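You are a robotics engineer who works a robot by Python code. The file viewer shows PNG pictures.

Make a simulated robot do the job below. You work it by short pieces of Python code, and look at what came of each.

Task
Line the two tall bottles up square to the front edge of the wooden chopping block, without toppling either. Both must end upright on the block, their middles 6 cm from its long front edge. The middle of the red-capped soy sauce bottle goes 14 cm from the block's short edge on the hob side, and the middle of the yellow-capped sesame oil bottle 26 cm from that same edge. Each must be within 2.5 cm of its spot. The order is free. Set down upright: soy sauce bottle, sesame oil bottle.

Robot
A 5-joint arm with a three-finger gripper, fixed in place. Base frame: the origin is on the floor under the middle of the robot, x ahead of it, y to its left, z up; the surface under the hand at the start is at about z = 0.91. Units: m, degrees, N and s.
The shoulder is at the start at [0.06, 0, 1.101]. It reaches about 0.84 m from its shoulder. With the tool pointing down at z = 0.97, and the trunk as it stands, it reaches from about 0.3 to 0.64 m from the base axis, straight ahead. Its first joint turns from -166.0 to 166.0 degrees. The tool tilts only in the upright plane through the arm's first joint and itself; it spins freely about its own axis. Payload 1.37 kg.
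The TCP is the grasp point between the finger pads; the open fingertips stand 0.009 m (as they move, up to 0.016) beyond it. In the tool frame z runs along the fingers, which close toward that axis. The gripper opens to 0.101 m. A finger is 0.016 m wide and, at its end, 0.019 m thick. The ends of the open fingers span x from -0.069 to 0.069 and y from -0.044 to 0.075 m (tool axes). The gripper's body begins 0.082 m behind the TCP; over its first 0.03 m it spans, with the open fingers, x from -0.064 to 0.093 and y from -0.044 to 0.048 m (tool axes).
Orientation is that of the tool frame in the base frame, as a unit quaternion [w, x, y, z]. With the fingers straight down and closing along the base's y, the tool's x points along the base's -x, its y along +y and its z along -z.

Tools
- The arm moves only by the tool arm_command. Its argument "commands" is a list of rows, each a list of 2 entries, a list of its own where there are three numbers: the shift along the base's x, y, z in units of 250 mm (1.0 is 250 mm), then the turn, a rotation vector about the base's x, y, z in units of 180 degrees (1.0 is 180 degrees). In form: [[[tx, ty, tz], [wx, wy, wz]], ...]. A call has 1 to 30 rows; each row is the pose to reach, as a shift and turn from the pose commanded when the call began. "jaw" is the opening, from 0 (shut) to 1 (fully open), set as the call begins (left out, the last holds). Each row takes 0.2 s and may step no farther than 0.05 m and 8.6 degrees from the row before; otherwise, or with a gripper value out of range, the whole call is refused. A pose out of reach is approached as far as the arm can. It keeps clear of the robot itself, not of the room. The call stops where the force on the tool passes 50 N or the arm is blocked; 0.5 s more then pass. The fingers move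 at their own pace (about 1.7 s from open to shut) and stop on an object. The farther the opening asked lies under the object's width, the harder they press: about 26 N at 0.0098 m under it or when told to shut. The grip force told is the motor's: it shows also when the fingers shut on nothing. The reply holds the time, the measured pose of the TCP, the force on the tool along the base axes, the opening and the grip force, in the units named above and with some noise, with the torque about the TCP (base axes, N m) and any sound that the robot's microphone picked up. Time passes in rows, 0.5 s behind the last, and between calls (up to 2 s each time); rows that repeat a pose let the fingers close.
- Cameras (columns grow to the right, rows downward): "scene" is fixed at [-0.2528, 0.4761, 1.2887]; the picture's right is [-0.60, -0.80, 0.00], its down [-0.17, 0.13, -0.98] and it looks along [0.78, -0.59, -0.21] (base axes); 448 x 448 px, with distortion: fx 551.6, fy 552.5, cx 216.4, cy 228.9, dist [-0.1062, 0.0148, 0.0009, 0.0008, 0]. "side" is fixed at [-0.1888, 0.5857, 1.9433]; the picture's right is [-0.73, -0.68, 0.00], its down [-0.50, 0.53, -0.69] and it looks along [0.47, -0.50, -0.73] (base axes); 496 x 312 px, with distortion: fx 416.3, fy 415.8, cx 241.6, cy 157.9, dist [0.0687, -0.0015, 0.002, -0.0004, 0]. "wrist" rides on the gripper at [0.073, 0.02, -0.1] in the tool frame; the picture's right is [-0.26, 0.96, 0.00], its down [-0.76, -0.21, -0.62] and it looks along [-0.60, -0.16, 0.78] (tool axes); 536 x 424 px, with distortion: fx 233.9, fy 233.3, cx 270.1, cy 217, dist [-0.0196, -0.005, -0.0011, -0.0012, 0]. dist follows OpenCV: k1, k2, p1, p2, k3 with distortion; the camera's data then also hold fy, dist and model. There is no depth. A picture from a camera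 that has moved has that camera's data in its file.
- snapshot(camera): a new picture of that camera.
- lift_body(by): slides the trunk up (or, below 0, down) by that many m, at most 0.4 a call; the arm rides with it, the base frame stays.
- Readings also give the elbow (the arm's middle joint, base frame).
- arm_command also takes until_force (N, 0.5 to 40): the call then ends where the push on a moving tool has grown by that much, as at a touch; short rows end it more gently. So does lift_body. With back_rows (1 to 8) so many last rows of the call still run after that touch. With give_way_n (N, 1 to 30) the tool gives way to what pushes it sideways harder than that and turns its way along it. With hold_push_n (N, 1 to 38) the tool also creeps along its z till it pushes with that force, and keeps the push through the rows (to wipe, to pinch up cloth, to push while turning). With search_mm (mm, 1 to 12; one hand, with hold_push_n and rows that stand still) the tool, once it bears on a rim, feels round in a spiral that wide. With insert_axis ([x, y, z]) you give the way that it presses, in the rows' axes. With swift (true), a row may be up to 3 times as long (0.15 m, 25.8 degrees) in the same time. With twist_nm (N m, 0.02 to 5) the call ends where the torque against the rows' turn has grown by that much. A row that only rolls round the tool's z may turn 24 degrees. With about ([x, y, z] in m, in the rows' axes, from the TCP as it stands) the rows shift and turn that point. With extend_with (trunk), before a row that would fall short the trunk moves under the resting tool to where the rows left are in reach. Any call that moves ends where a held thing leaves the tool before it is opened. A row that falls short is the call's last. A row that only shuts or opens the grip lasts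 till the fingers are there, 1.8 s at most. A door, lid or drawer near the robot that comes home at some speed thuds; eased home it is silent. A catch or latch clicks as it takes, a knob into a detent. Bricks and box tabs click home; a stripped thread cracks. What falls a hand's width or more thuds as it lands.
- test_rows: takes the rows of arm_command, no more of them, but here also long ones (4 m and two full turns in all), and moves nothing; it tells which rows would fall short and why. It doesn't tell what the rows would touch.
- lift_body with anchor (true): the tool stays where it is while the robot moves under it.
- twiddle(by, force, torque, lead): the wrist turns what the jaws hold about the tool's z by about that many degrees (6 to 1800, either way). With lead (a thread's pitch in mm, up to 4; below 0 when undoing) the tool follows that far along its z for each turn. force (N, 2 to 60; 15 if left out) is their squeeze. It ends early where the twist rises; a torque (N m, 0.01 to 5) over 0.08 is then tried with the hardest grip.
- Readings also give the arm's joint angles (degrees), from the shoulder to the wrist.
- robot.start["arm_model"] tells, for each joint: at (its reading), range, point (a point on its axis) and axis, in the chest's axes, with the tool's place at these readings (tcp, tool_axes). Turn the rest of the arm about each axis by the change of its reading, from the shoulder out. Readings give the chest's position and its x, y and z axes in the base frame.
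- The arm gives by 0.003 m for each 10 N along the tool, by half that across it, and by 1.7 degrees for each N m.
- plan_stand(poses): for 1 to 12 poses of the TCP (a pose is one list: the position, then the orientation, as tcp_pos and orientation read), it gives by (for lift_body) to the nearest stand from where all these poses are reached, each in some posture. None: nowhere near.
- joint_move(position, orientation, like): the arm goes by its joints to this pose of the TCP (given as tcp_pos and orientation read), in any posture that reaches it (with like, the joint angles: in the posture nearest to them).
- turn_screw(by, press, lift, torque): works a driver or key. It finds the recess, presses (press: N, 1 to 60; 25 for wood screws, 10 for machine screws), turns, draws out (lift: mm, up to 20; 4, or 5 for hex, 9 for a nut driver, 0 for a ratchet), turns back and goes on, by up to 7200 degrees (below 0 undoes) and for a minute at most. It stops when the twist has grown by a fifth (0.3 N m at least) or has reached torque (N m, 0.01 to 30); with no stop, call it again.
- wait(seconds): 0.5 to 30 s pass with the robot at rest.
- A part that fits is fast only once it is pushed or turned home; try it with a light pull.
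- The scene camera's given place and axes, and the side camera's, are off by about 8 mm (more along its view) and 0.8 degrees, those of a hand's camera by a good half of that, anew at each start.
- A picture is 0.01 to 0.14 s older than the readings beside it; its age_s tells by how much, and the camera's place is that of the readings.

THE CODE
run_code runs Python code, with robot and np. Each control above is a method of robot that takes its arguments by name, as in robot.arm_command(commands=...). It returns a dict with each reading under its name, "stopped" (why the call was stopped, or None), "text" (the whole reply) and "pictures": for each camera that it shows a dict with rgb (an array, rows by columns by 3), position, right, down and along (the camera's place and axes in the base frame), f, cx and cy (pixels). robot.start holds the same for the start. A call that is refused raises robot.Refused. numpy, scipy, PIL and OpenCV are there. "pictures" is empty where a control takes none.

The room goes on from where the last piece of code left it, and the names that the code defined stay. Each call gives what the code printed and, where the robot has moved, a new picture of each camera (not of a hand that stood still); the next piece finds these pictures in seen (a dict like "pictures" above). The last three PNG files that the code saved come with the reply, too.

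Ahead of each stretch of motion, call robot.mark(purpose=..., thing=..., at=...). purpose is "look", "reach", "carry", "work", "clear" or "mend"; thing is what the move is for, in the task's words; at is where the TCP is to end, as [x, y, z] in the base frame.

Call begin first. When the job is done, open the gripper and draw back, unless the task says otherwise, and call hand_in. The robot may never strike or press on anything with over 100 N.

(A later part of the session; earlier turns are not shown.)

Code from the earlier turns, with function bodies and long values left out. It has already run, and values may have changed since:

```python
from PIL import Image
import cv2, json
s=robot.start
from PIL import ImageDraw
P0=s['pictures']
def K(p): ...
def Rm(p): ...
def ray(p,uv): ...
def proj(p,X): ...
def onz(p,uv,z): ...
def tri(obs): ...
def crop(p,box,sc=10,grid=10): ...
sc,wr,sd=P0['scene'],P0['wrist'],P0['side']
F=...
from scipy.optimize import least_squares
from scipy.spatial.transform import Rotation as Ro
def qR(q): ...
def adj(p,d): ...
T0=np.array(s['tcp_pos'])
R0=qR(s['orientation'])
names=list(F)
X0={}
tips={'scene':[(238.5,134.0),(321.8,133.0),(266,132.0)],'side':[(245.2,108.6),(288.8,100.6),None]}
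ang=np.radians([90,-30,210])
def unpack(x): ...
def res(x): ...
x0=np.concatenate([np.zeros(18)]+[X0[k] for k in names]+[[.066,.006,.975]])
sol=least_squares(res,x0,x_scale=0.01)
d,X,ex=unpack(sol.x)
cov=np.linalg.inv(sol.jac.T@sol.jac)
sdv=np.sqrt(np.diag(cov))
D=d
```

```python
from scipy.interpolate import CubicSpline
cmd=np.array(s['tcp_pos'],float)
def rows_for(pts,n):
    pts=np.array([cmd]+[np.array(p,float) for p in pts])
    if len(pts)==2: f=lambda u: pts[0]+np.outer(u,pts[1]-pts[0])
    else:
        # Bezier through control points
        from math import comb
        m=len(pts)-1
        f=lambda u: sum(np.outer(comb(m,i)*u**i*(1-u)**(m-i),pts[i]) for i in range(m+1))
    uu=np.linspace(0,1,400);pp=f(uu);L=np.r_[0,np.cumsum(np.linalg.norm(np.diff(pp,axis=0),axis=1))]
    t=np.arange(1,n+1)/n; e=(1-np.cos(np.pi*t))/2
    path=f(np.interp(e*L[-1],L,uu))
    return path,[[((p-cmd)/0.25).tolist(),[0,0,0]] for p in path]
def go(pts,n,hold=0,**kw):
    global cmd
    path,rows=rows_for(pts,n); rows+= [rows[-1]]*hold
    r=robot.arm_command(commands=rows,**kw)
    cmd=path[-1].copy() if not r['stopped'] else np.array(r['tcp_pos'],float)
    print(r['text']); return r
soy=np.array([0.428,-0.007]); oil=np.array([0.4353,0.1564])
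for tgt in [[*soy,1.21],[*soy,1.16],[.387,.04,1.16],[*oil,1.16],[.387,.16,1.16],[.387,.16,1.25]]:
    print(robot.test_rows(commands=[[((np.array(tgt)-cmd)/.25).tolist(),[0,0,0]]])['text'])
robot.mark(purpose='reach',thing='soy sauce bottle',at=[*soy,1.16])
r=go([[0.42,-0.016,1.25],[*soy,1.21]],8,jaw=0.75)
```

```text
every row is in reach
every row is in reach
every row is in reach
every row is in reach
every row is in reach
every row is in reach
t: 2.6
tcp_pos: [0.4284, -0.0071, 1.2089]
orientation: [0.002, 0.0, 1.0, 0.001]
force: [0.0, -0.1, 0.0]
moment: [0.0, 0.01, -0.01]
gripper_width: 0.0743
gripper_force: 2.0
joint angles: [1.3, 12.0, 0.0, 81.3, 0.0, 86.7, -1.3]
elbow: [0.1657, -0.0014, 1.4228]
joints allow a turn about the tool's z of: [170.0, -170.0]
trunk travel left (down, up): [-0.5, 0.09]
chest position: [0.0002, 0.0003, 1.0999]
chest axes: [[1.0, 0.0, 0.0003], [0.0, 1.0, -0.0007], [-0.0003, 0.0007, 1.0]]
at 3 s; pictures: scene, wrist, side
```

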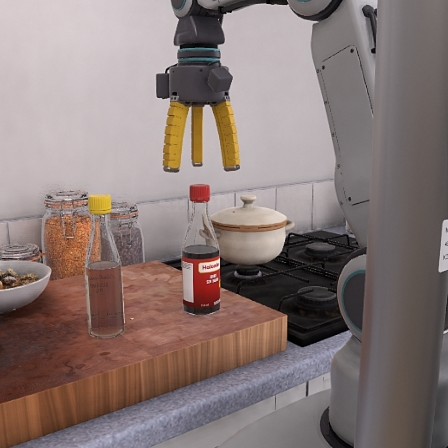

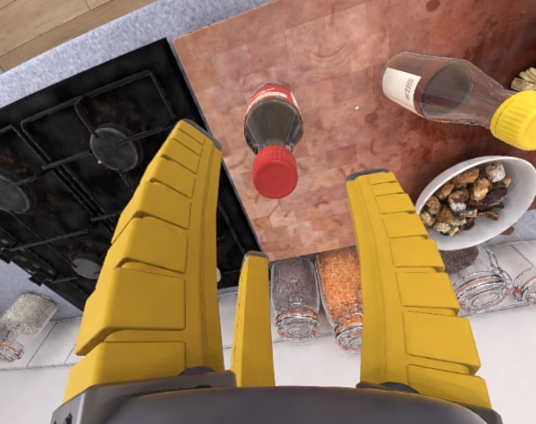

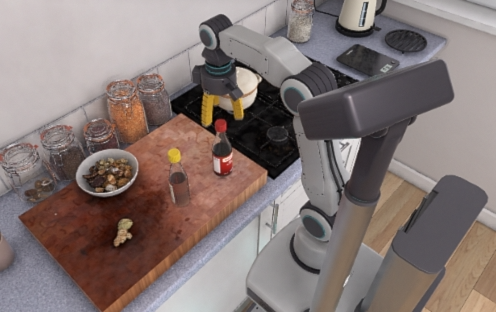

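```python
P1=dict(seen); r1=r
def over(p,cname,box,scl,circles=(),points=()):
    im=crop(p,box,scl); dr=ImageDraw.Draw(im); q=adj(p,D[cname])
    for c,rad in circles:
        a=np.linspace(0,2*np.pi,60); uv=proj(q,np.c_[c[0]+rad*np.cos(a),c[1]+rad*np.sin(a),np.full(60,c[2])])
        dr.line([tuple((u-box[:2]+.5)*scl) for u in uv],fill=(0,255,255))
    for c in points:
        u=(proj(q,c)[0]-box[:2]+.5)*scl; dr.ellipse([u[0]-3,u[1]-3,u[0]+3,u[1]+3],outline=(0,255,255))
    return im
cs=[([*soy,1.172],.015),([*soy,1.148],.015),([*soy,.971],.029),([*oil,1.172],.015),([*oil,1.148],.015),([*oil,.971],.027)]
over(P1['wrist'],'wrist',(160,20,400,220),6,cs,[X['FH'],X['speck'],[*soy,1.172]]).save('a.png')
over(P1['wrist'],'wrist',(340,0,536,170),6,cs,[X['spot']]).save('b.png')
over(P1['scene'],'scene',(140,40,270,220),7,cs,[r['tcp_pos'],np.array(r['tcp_pos'])+[0,0,.153]]).save('c.png')
```

```text
at 3 s; pictures: a.png, b.png, c.png
```

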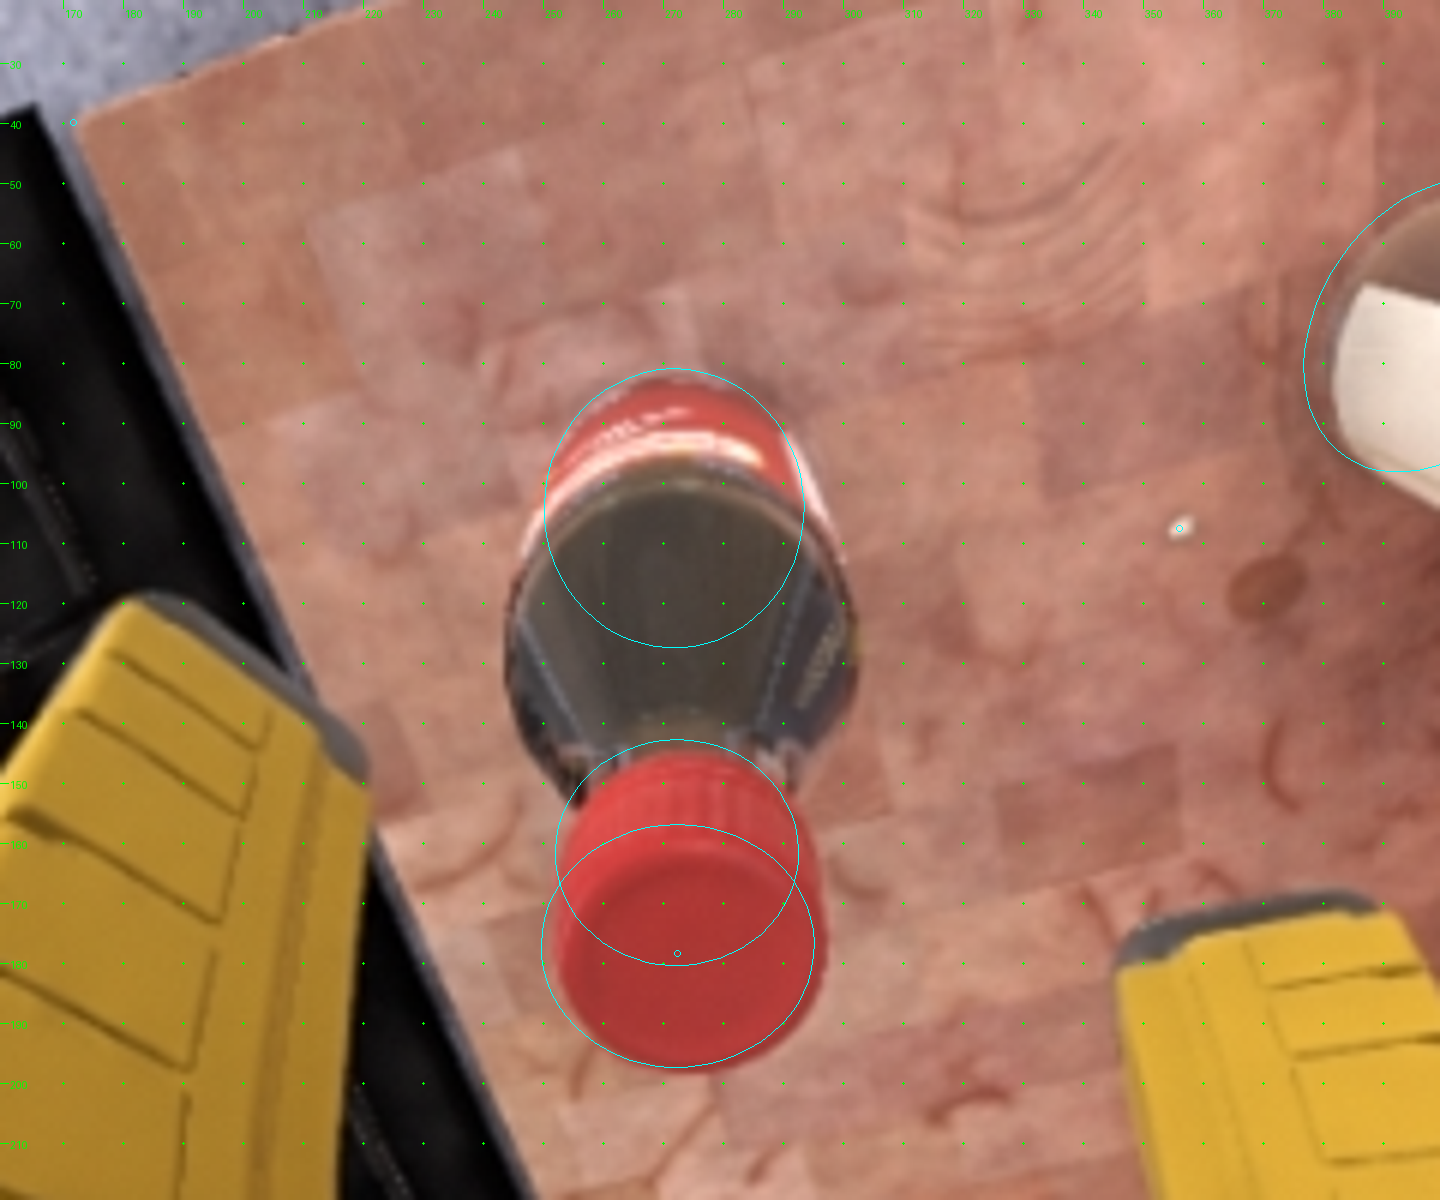

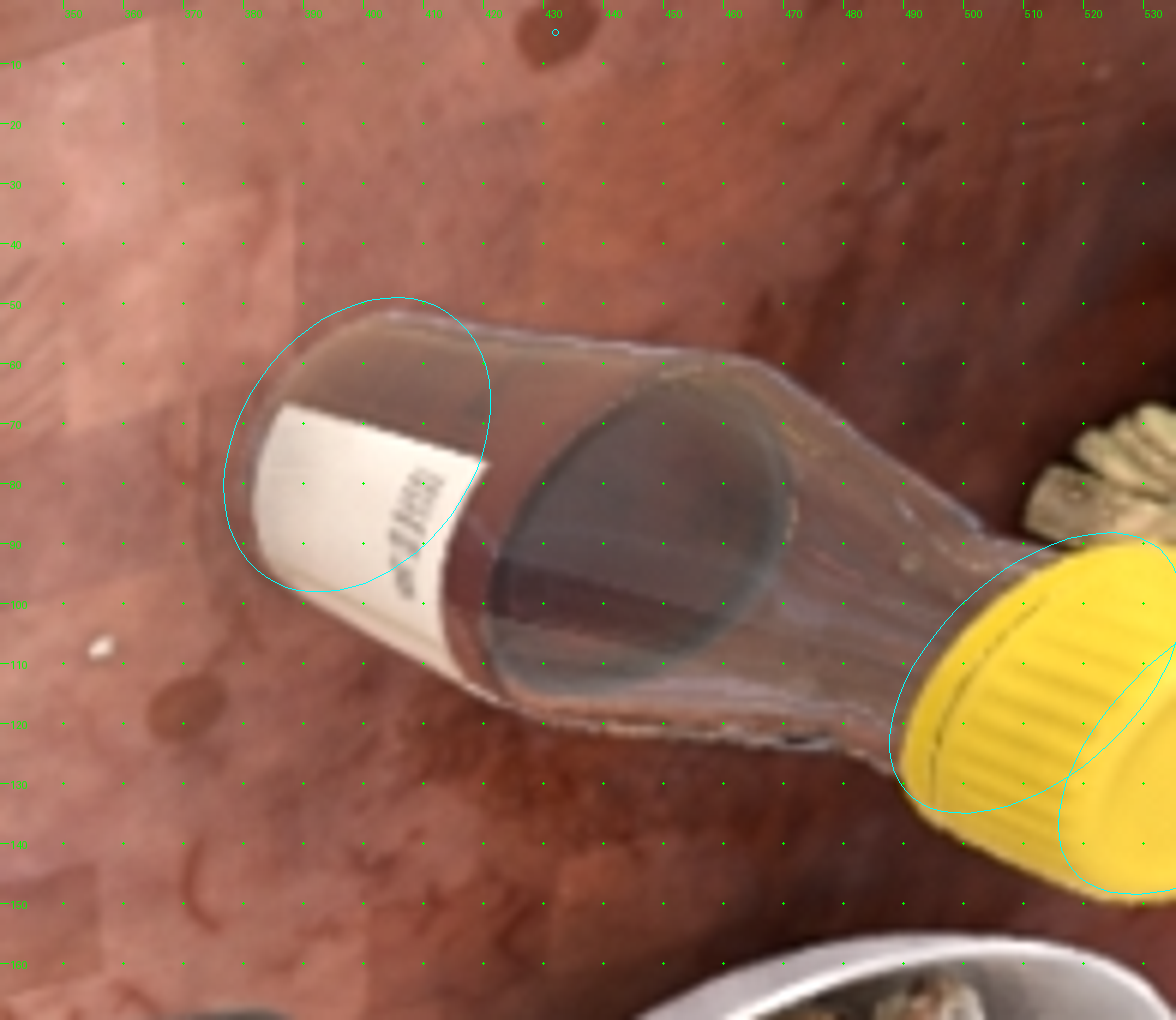

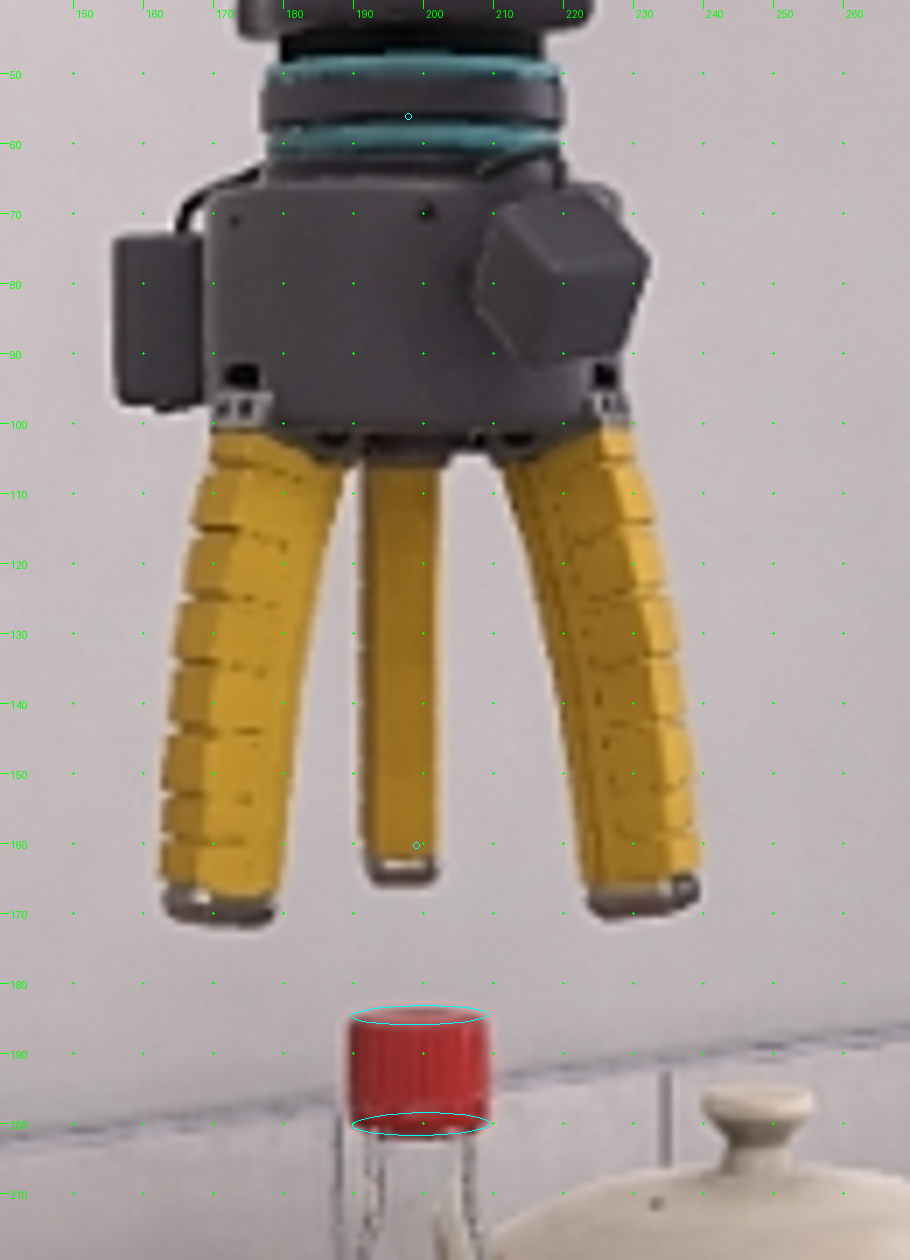

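```python
soy=np.array([0.4283,-0.0062])
robot.mark(purpose='reach',thing='soy sauce bottle',at=[*soy,1.157])
r=go([[*soy,1.157]],5,jaw=0.55)
if not r['stopped']:
    r=robot.arm_command(commands=[[[0,0,0],[0,0,0]]],jaw=0.0); print(r['text'])
```

```text
t: 3.9
tcp_pos: [0.43, -0.0065, 1.1567]
orientation: [0.002, 0.0, 1.0, 0.001]
force: [-0.4, 0.2, 0.9]
moment: [-0.01, 0.02, 0.02]
gripper_width: 0.0544
gripper_force: 2.7
joint angles: [1.0, 12.3, 0.0, 92.2, 0.0, 75.5, -1.0]
elbow: [0.1656, -0.0005, 1.4212]
joints allow a turn about the tool's z of: [170.0, -170.0]
trunk travel left (down, up): [-0.5, 0.09]
chest position: [0.0003, 0.0003, 1.0999]
chest axes: [[1.0, 0.0, 0.0002], [0.0, 1.0, -0.0007], [-0.0002, 0.0007, 1.0]]
t: 5.1
tcp_pos: [0.4295, -0.0068, 1.1572]
orientation: [0.002, 0.0, 1.0, 0.001]
force: [-0.6, 0.1, 1.8]
mean force: [0.07, 0.14, 0.03]
moment: [-0.03, 0.0, 0.03]
gripper_width: 0.0238
gripper_force: 27.3
joint angles: [1.1, 12.2, 0.0, 92.2, 0.0, 75.5, -1.0]
elbow: [0.1652, -0.0007, 1.4234]
joints allow a turn about the tool's z of: [170.0, -170.0]
trunk travel left (down, up): [-0.5, 0.09]
chest position: [0.0002, 0.0003, 1.1]
chest axes: [[1.0, 0.0, 0.0003], [0.0, 1.0, -0.0007], [-0.0003, 0.0007, 1.0]]
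at 5 s; pictures: scene, wrist, side
```

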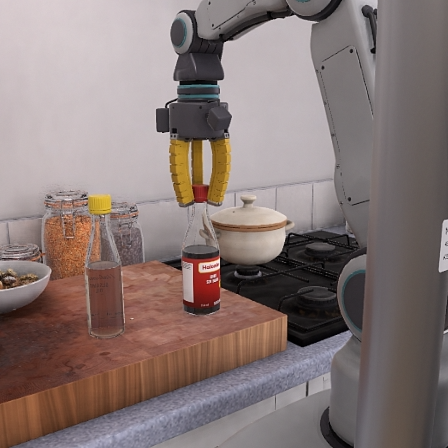

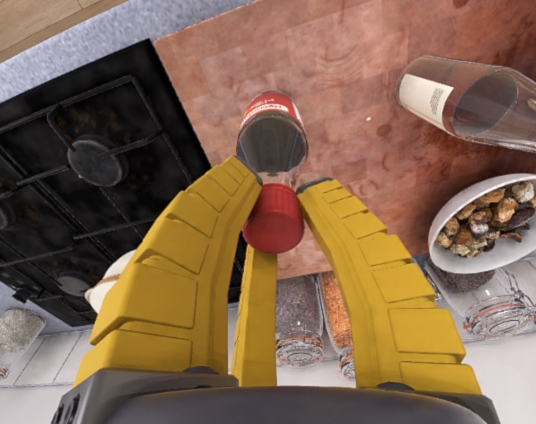

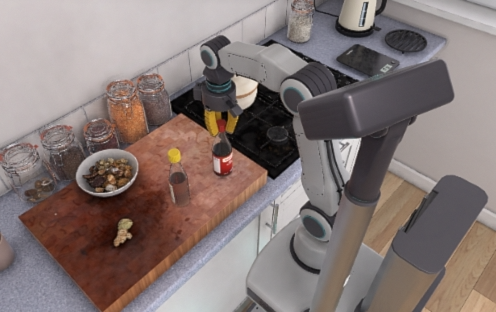

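```python
tS=np.array([0.387,0.040]); tO=np.array([0.387,0.160])
robot.mark(purpose='carry',thing='soy sauce bottle',at=[*tS,1.157])
r=go([[*soy,1.19],[*soy,1.19],[*tS,1.19],[*tS,1.19],[*tS,1.169]],13,hold=2)
Pc={c:robot.snapshot(camera=c)['pictures'][c] for c in ['scene']}
dz=r['tcp_pos'][2]-1.157
over(Pc['scene'],'scene',(120,130,260,350),6,[([*tS,1.172+dz],.015),([*tS,.971+dz],.029),([*tS,.971],.029)]).save('a.png')
```

```text
t: 8.2
tcp_pos: [0.3885, 0.0399, 1.1688]
orientation: [0.002, 0.0, 1.0, 0.001]
force: [0.5, 0.2, -4.1]
mean force: [0.34, 0.28, -4.03]
moment: [0.0, 0.03, 0.0]
gripper_width: 0.0217
gripper_force: 28.1
joint angles: [-6.7, 5.5, 0.0, 98.7, 0.0, 75.8, 6.7]
elbow: [0.1304, 0.0063, 1.4315]
joints allow a turn about the tool's z of: [160.0, -170.0]
trunk travel left (down, up): [-0.5, 0.09]
chest position: [0.0003, 0.0005, 1.0999]
chest axes: [[1.0, 0.0, 0.0002], [0.0, 1.0, -0.0008], [-0.0002, 0.0008, 1.0]]
at 8 s; pictures: scene, wrist, side, a.png
```

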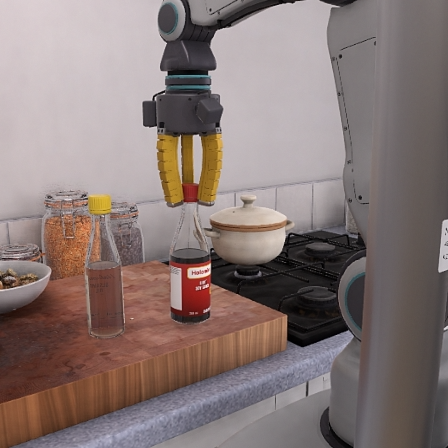

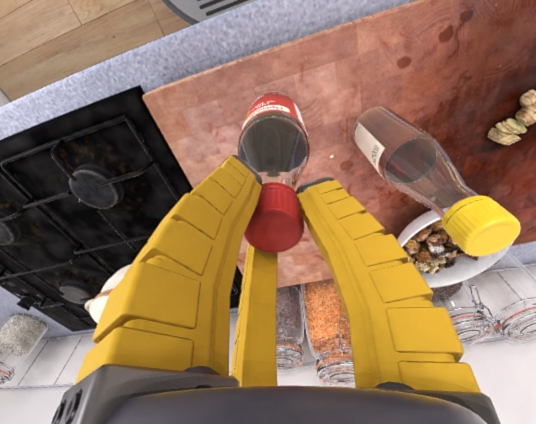

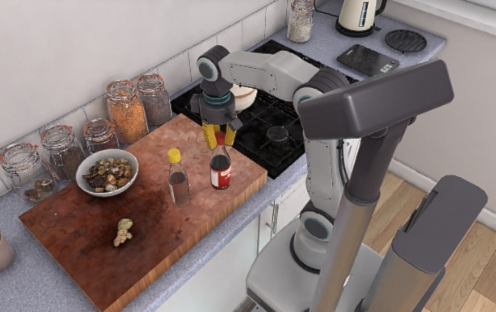

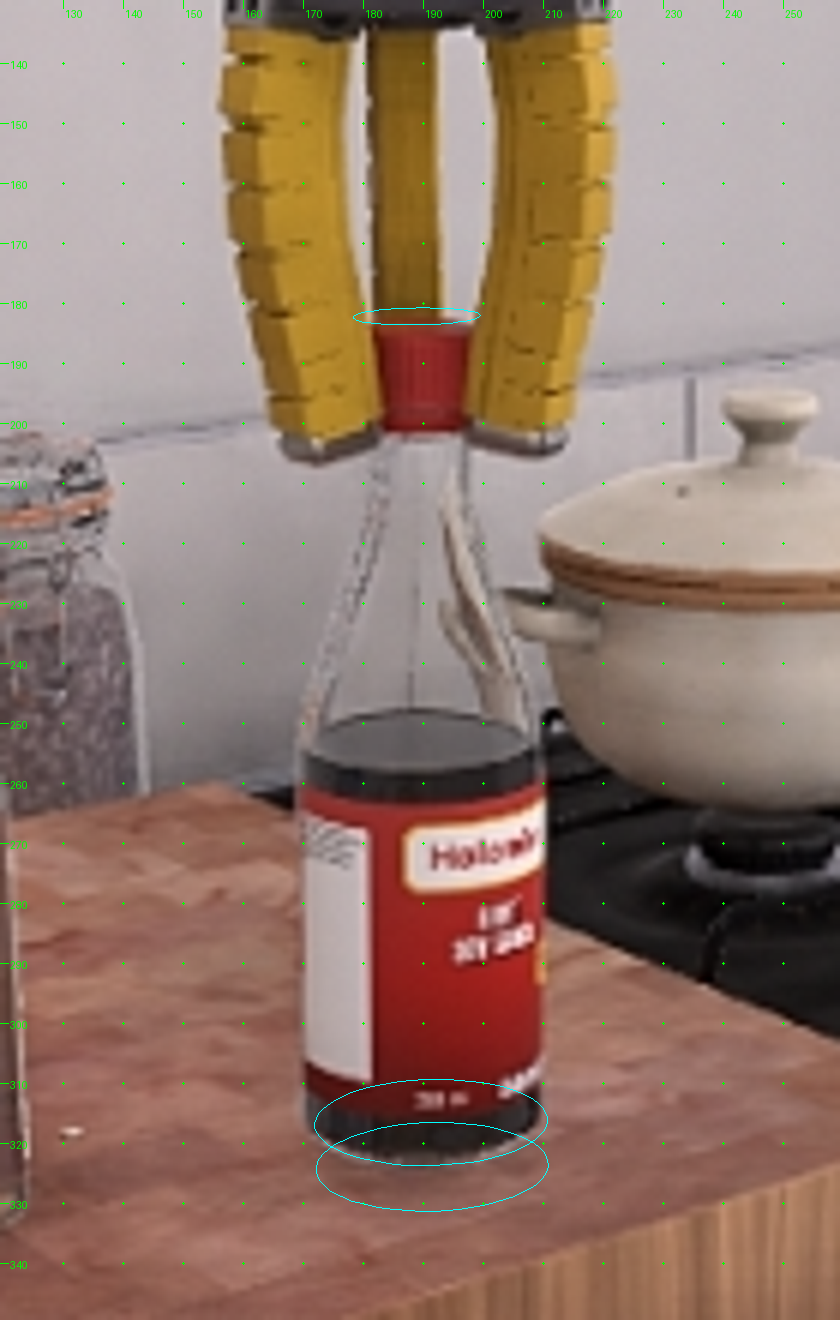

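```python
r=go([[*tS,1.155]],5,hold=2,until_force=4.0)
```

```text
t: 9.8
tcp_pos: [0.3884, 0.0397, 1.1586]
orientation: [0.002, 0.0, 1.0, 0.001]
force: [0.6, 0.6, -3.3]
moment: [0.05, 0.02, -0.02]
gripper_width: 0.0218
gripper_force: 27.9
joint angles: [-6.7, 5.7, 0.0, 100.5, 0.0, 73.7, 6.7]
elbow: [0.1283, 0.0086, 1.4336]
joints allow a turn about the tool's z of: [160.0, -170.0]
trunk travel left (down, up): [-0.5, 0.09]
chest position: [0.0003, 0.0005, 1.0998]
chest axes: [[1.0, 0.0, 0.0002], [0.0, 1.0, -0.0008], [-0.0002, 0.0008, 1.0]]
stopped in row 6: the force on the tool changed by as much as was asked; the commanded pose now lies on the row's line, as far along as the tool got
at 10 s; pictures: scene, wrist, side
```

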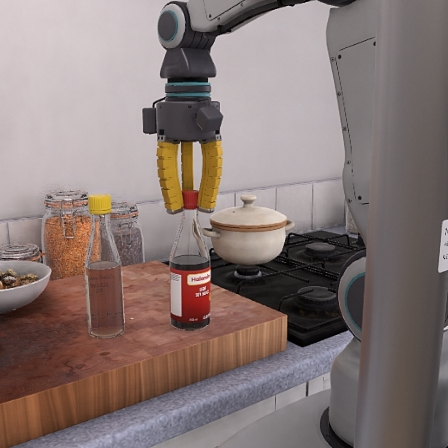

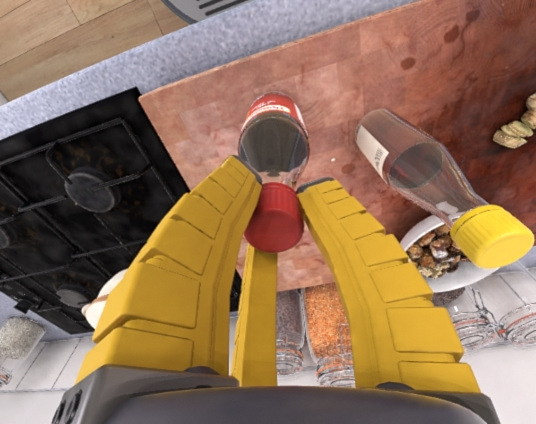

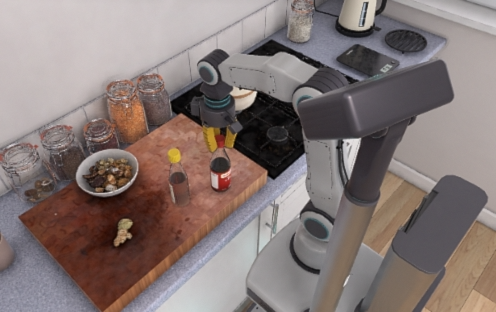

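```python
cmd=np.array([*tS,1.1588])
r=go([[*tS,1.1576]],1,hold=1)
if r['force'][2]>-2.5:
    robot.mark(purpose='clear',thing='soy sauce bottle',at=[*tS,1.21])
    r=robot.arm_command(commands=[[[0,0,0],[0,0,0]]],jaw=0.6); print(r['text'])
pw=robot.snapshot(camera='wrist')['pictures']['wrist']
cs=[([*oil,1.172],.015),([*oil,1.148],.015),([*oil,.971],.025)]
over(pw,'wrist',(340,90,536,290),6,cs,[X['speck']]).save('a.png')
```

```text
t: 10.3
tcp_pos: [0.3888, 0.0397, 1.1585]
orientation: [0.001, 0.0, 1.0, 0.001]
force: [0.1, 0.5, -1.5]
moment: [-0.03, 0.05, -0.02]
gripper_width: 0.0218
gripper_force: 27.6
joint angles: [-6.7, 5.8, 0.0, 100.4, 0.0, 73.7, 6.8]
elbow: [0.1327, 0.0079, 1.4336]
joints allow a turn about the tool's z of: [160.0, -170.0]
trunk travel left (down, up): [-0.5, 0.09]
chest position: [0.0001, 0.0005, 1.1]
chest axes: [[1.0, 0.0, 0.0003], [0.0, 1.0, -0.0008], [-0.0003, 0.0008, 1.0]]
t: 11.3
tcp_pos: [0.3883, 0.0395, 1.1578]
orientation: [0.002, 0.0, 1.0, 0.001]
force: [1.1, -0.1, 0.0]
mean force: [-0.07, 0.36, 0.16]
moment: [0.01, 0.0, 0.0]
gripper_width: 0.059
gripper_force: 2.5
joint angles: [-6.8, 5.7, 0.0, 100.8, 0.0, 73.4, 6.8]
elbow: [0.1295, 0.0071, 1.4336]
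joints allow a turn about the tool's z of: [160.0, -170.0]
trunk travel left (down, up): [-0.5, 0.09]
chest position: [0.0001, 0.0005, 1.0999]
chest axes: [[1.0, 0.0, 0.0004], [0.0, 1.0, -0.0008], [-0.0004, 0.0008, 1.0]]
at 11 s; pictures: scene, wrist, side, a.png
```

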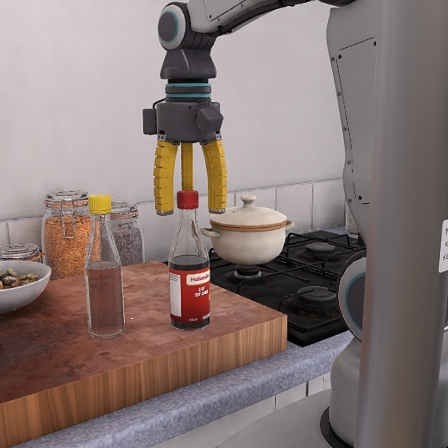

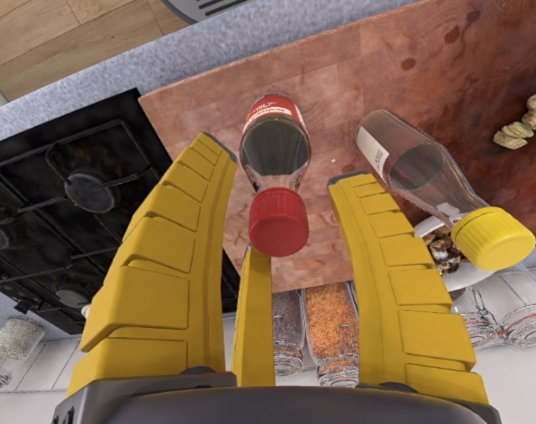

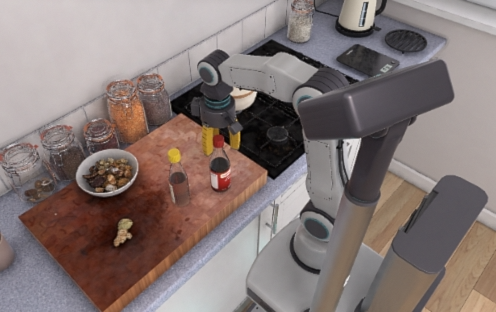

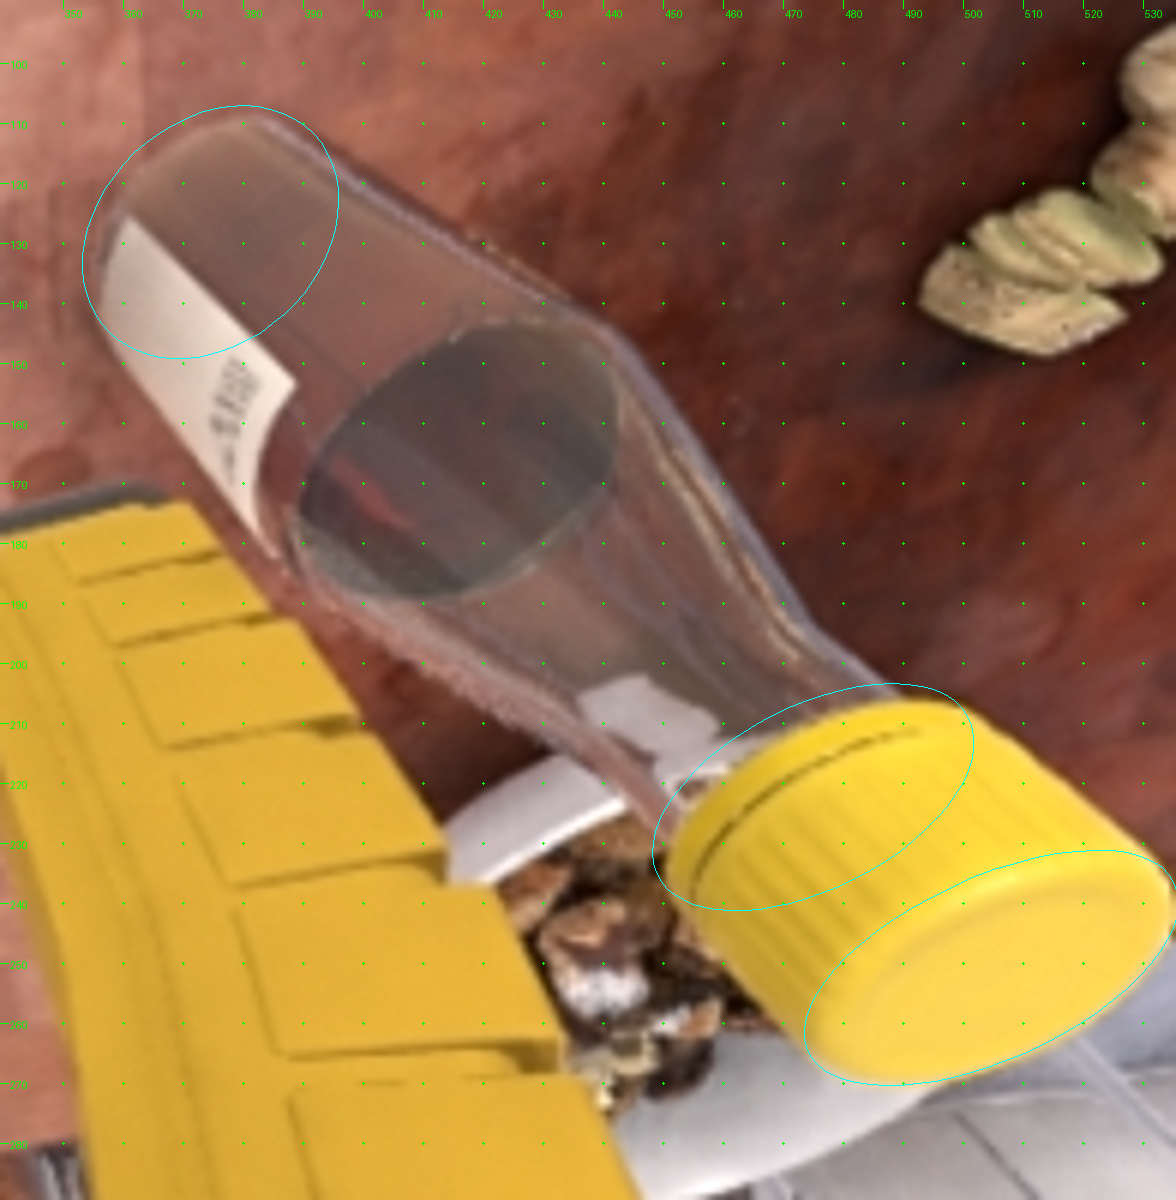

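```python
oil=np.array([0.4350,0.1574])
pts=[[*tS,1.225]]*3+[[*oil,1.225]]*3+[[*oil,1.157]]
path,_=rows_for(pts,15)
dmin=np.minimum(np.linalg.norm(path[:,:2]-tS,axis=1),np.linalg.norm(path[:,:2]-oil,axis=1))
print(np.c_[path,dmin].round(4))
assert np.all((dmin<0.004)|(path[:,2]>1.203))
robot.mark(purpose='reach',thing='sesame oil bottle',at=[*oil,1.157])
r=go(pts,15,hold=1)
```

```text
[[3.8700e-01 4.0000e-02 1.1602e+00 0.0000e+00]
 [3.8700e-01 4.0000e-02 1.1677e+00 0.0000e+00]
 [3.8700e-01 4.0000e-02 1.1799e+00 0.0000e+00]
 [3.8720e-01 4.0500e-02 1.1962e+00 6.0000e-04]
 [3.8970e-01 4.6500e-02 1.2144e+00 7.0000e-03]
 [3.9750e-01 6.5600e-02 1.2220e+00 2.7700e-02]
 [4.0650e-01 8.7600e-02 1.2238e+00 5.1500e-02]
 [4.1570e-01 1.1020e-01 1.2238e+00 5.0900e-02]
 [4.2470e-01 1.3230e-01 1.2219e+00 2.7100e-02]
 [4.3250e-01 1.5120e-01 1.2140e+00 6.7000e-03]
 [4.3480e-01 1.5690e-01 1.1956e+00 5.0000e-04]
 [4.3500e-01 1.5740e-01 1.1793e+00 0.0000e+00]
 [4.3500e-01 1.5740e-01 1.1671e+00 0.0000e+00]
 [4.3500e-01 1.5740e-01 1.1596e+00 0.0000e+00]
 [4.3500e-01 1.5740e-01 1.1570e+00 0.0000e+00]]
t: 14.6
tcp_pos: [0.4383, 0.1563, 1.1581]
orientation: [0.001, 0.0, 1.0, 0.0]
force: [0.2, -0.2, -0.7]
moment: [0.0, -0.02, 0.0]
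gripper_width: 0.059
gripper_force: 2.8
joint angles: [-22.4, 19.1, 0.0, 82.2, 0.0, 78.7, 22.4]
elbow: [0.193, 0.0534, 1.4087]
joints allow a turn about the tool's z of: [150.0, -190.0]
trunk travel left (down, up): [-0.5, 0.09]
chest position: [-0.0009, 0.0004, 1.1011]
chest axes: [[1.0, 0.0, 0.0002], [0.0, 1.0, -0.0011], [-0.0002, 0.0011, 1.0]]
at 15 s; pictures: scene, wrist, side
```

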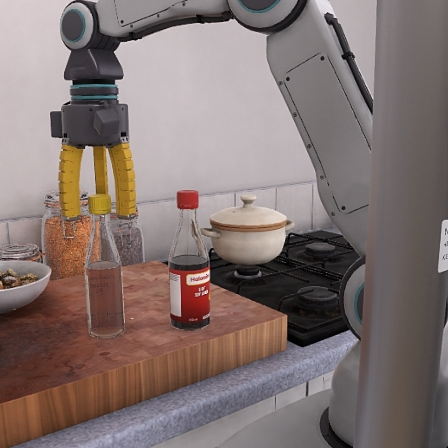

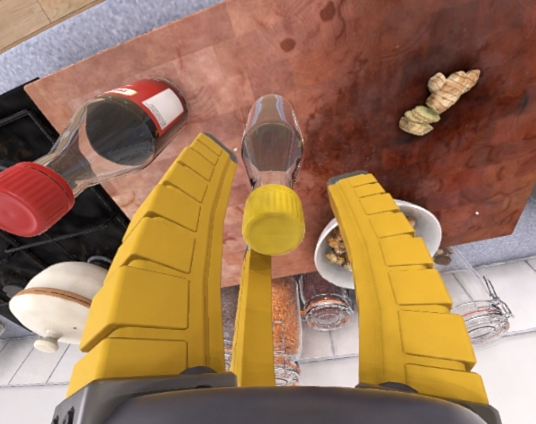

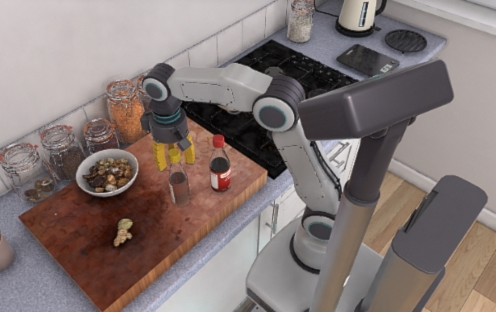

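```python
r=robot.arm_command(commands=[[[0,0,0],[0,0,0]]],jaw=0.0); print(r['text'])
if 0.018<r['gripper_width']<0.032 and r['gripper_force']>20:
    robot.mark(purpose='carry',thing='sesame oil bottle',at=[*tO,1.157])
    tOc=tO+[-0.001,0]
    r=go([[*oil,1.187],[*oil,1.187],[*tOc,1.187],[*tOc,1.187],[*tOc,1.167]],12,hold=2)
    p=robot.snapshot(camera='scene')['pictures']['scene']
    dz=r['tcp_pos'][2]-1.157
    over(p,'scene',(20,150,230,380),5,[([*tO,1.172+dz],.015),([*tO,.971+dz],.025),([*tO,.971],.025),([*tS,.971],.029),([*tS,1.172],.015)]).save('a.png')
```

```text
t: 16.0
tcp_pos: [0.4379, 0.156, 1.1585]
orientation: [0.001, 0.0, 1.0, 0.0]
force: [0.6, -0.5, 1.2]
mean force: [-0.17, -0.11, 0.5]
moment: [0.01, -0.04, 0.0]
gripper_width: 0.0246
gripper_force: 26.7
joint angles: [-22.4, 19.0, 0.0, 82.3, 0.0, 78.7, 22.4]
elbow: [0.1907, 0.0555, 1.4078]
joints allow a turn about the tool's z of: [150.0, -190.0]
trunk travel left (down, up): [-0.5, 0.09]
chest position: [-0.001, 0.0004, 1.1011]
chest axes: [[1.0, 0.0, 0.0002], [0.0, 1.0, -0.0011], [-0.0002, 0.0011, 1.0]]
t: 18.9
tcp_pos: [0.3882, 0.1608, 1.1657]
orientation: [0.001, 0.0, 1.0, 0.0]
force: [-0.4, -0.8, -2.8]
mean force: [0.24, -0.18, -3.55]
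moment: [0.03, 0.01, 0.02]
gripper_width: 0.0223
gripper_force: 28.2
joint angles: [-25.9, 11.3, 0.0, 91.5, 0.0, 77.2, 25.9]
elbow: [0.1513, 0.0441, 1.4238]
joints allow a turn about the tool's z of: [140.0, -190.0]
trunk travel left (down, up): [-0.5, 0.09]
chest position: [-0.0009, 0.0004, 1.1011]
chest axes: [[1.0, 0.0, 0.0002], [0.0, 1.0, -0.0011], [-0.0002, 0.0011, 1.0]]
at 19 s; pictures: scene, wrist, side, a.png
```

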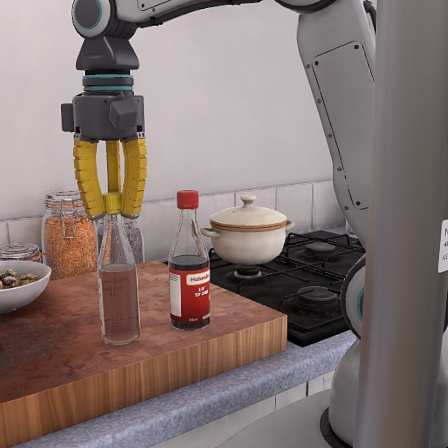

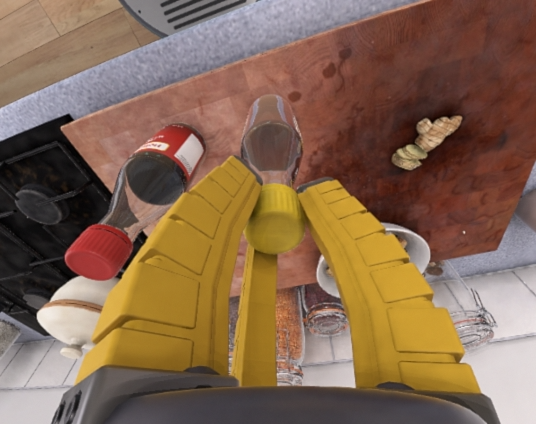

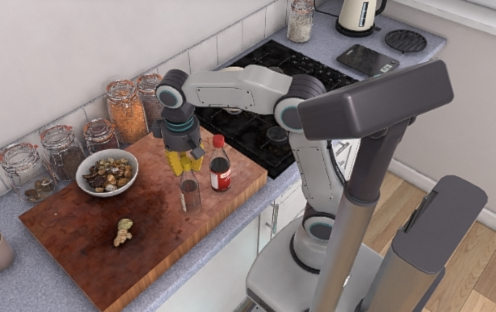

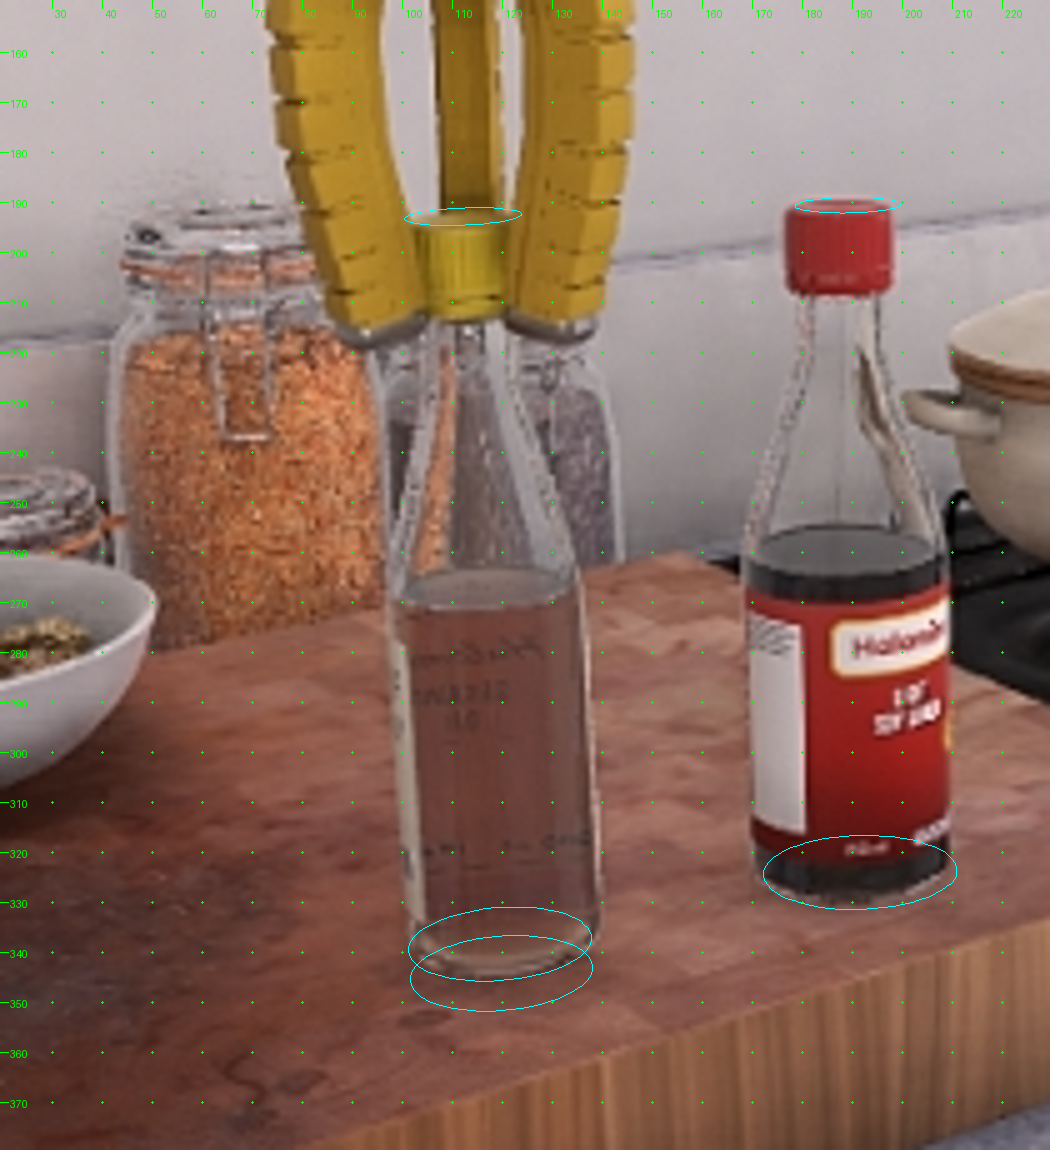

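```python
r=go([[*tOc,1.1575]],4,hold=1,until_force=9.0)
if r['force'][2]>-2.0:
    robot.mark(purpose='clear',thing='sesame oil bottle',at=[0.375,0.16,1.27])
    r=robot.arm_command(commands=[[[0,0,0],[0,0,0]]],jaw=0.6); print(r['text'])
```

```text
t: 20.1
tcp_pos: [0.3874, 0.16, 1.1576]
orientation: [0.001, 0.0, 1.0, 0.0]
force: [-0.4, -0.8, -1.8]
moment: [0.0, 0.02, -0.04]
gripper_width: 0.0223
gripper_force: 27.9
joint angles: [-25.8, 11.3, 0.0, 93.3, 0.0, 75.4, 25.9]
elbow: [0.1484, 0.0447, 1.422]
joints allow a turn about the tool's z of: [140.0, -190.0]
trunk travel left (down, up): [-0.5, 0.09]
chest position: [-0.0011, 0.0004, 1.1012]
chest axes: [[1.0, 0.0, 0.0003], [0.0, 1.0, -0.0011], [-0.0003, 0.0011, 1.0]]
t: 20.9
tcp_pos: [0.3874, 0.1603, 1.1571]
orientation: [0.001, 0.0, 1.0, 0.0]
force: [0.3, -0.4, 0.2]
mean force: [-0.01, -0.19, -0.26]
moment: [0.01, 0.0, -0.01]
gripper_width: 0.0597
gripper_force: 2.5
joint angles: [-25.9, 11.4, 0.0, 93.3, 0.0, 75.3, 25.9]
elbow: [0.1484, 0.0447, 1.422]
joints allow a turn about the tool's z of: [140.0, -190.0]
trunk travel left (down, up): [-0.5, 0.09]
chest position: [-0.0011, 0.0003, 1.1011]
chest axes: [[1.0, 0.0, 0.0004], [0.0, 1.0, -0.001], [-0.0004, 0.001, 1.0]]
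at 21 s; pictures: scene, wrist, side
```

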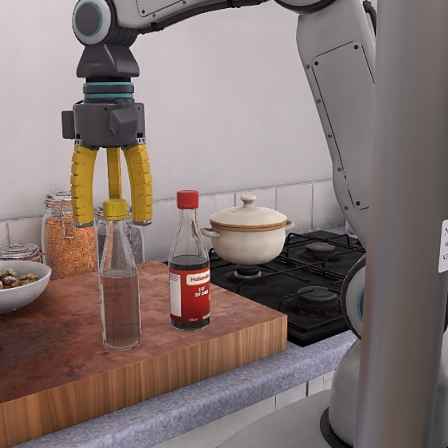

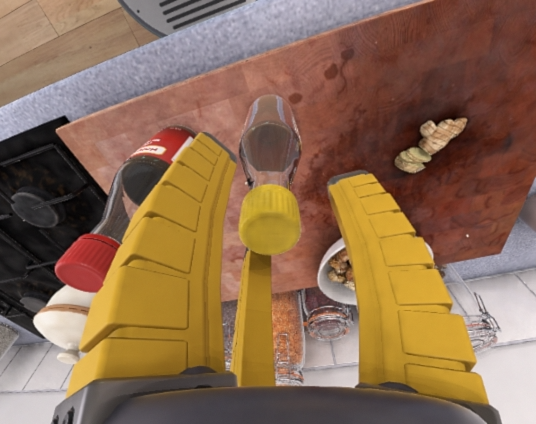

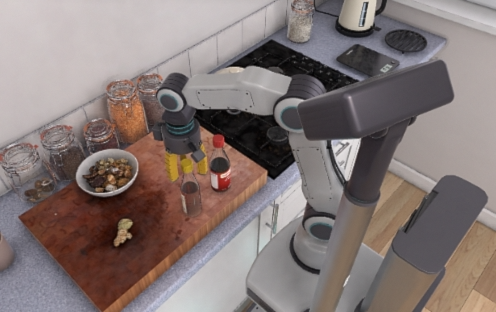

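```python
robot.mark(purpose='clear',thing='sesame oil bottle',at=[*tOc,1.29])
r=go([[*tOc,1.29]],7,jaw=1.0)
Pf={c:robot.snapshot(camera=c)['pictures'][c] for c in ['scene','side','wrist']}
cs=[([*tO,1.172],.015),([*tO,.971],.025),([*tS,.971],.029),([*tS,1.172],.015)]
ps=[X['FH'],X['BH'],X['FF'],X['spot']]
over(Pf['scene'],'scene',(70,170,300,370),5,cs,ps).save('a.png')
over(Pf['wrist'],'wrist',(60,20,360,260),5,cs,ps).save('b.png')
over(Pf['side'],'side',(150,110,290,230),8,cs,ps).save('c.png')
```

```text
t: 22.6
tcp_pos: [0.3858, 0.1597, 1.2895]
orientation: [0.002, 0.0, 1.0, 0.001]
force: [0.3, -0.6, -0.7]
moment: [0.0, -0.01, 0.04]
gripper_width: 0.0984
gripper_force: 0.1
joint angles: [-25.9, 14.5, 0.0, 59.9, 0.0, 105.6, 26.0]
elbow: [0.166, 0.051, 1.4158]
joints allow a turn about the tool's z of: [140.0, -190.0]
trunk travel left (down, up): [-0.5, 0.09]
chest position: [-0.001, 0.0004, 1.1011]
chest axes: [[1.0, 0.0, 0.0003], [0.0, 1.0, -0.0011], [-0.0003, 0.0011, 1.0]]
at 23 s; pictures: scene, wrist, side, a.png, b.png, c.png
```

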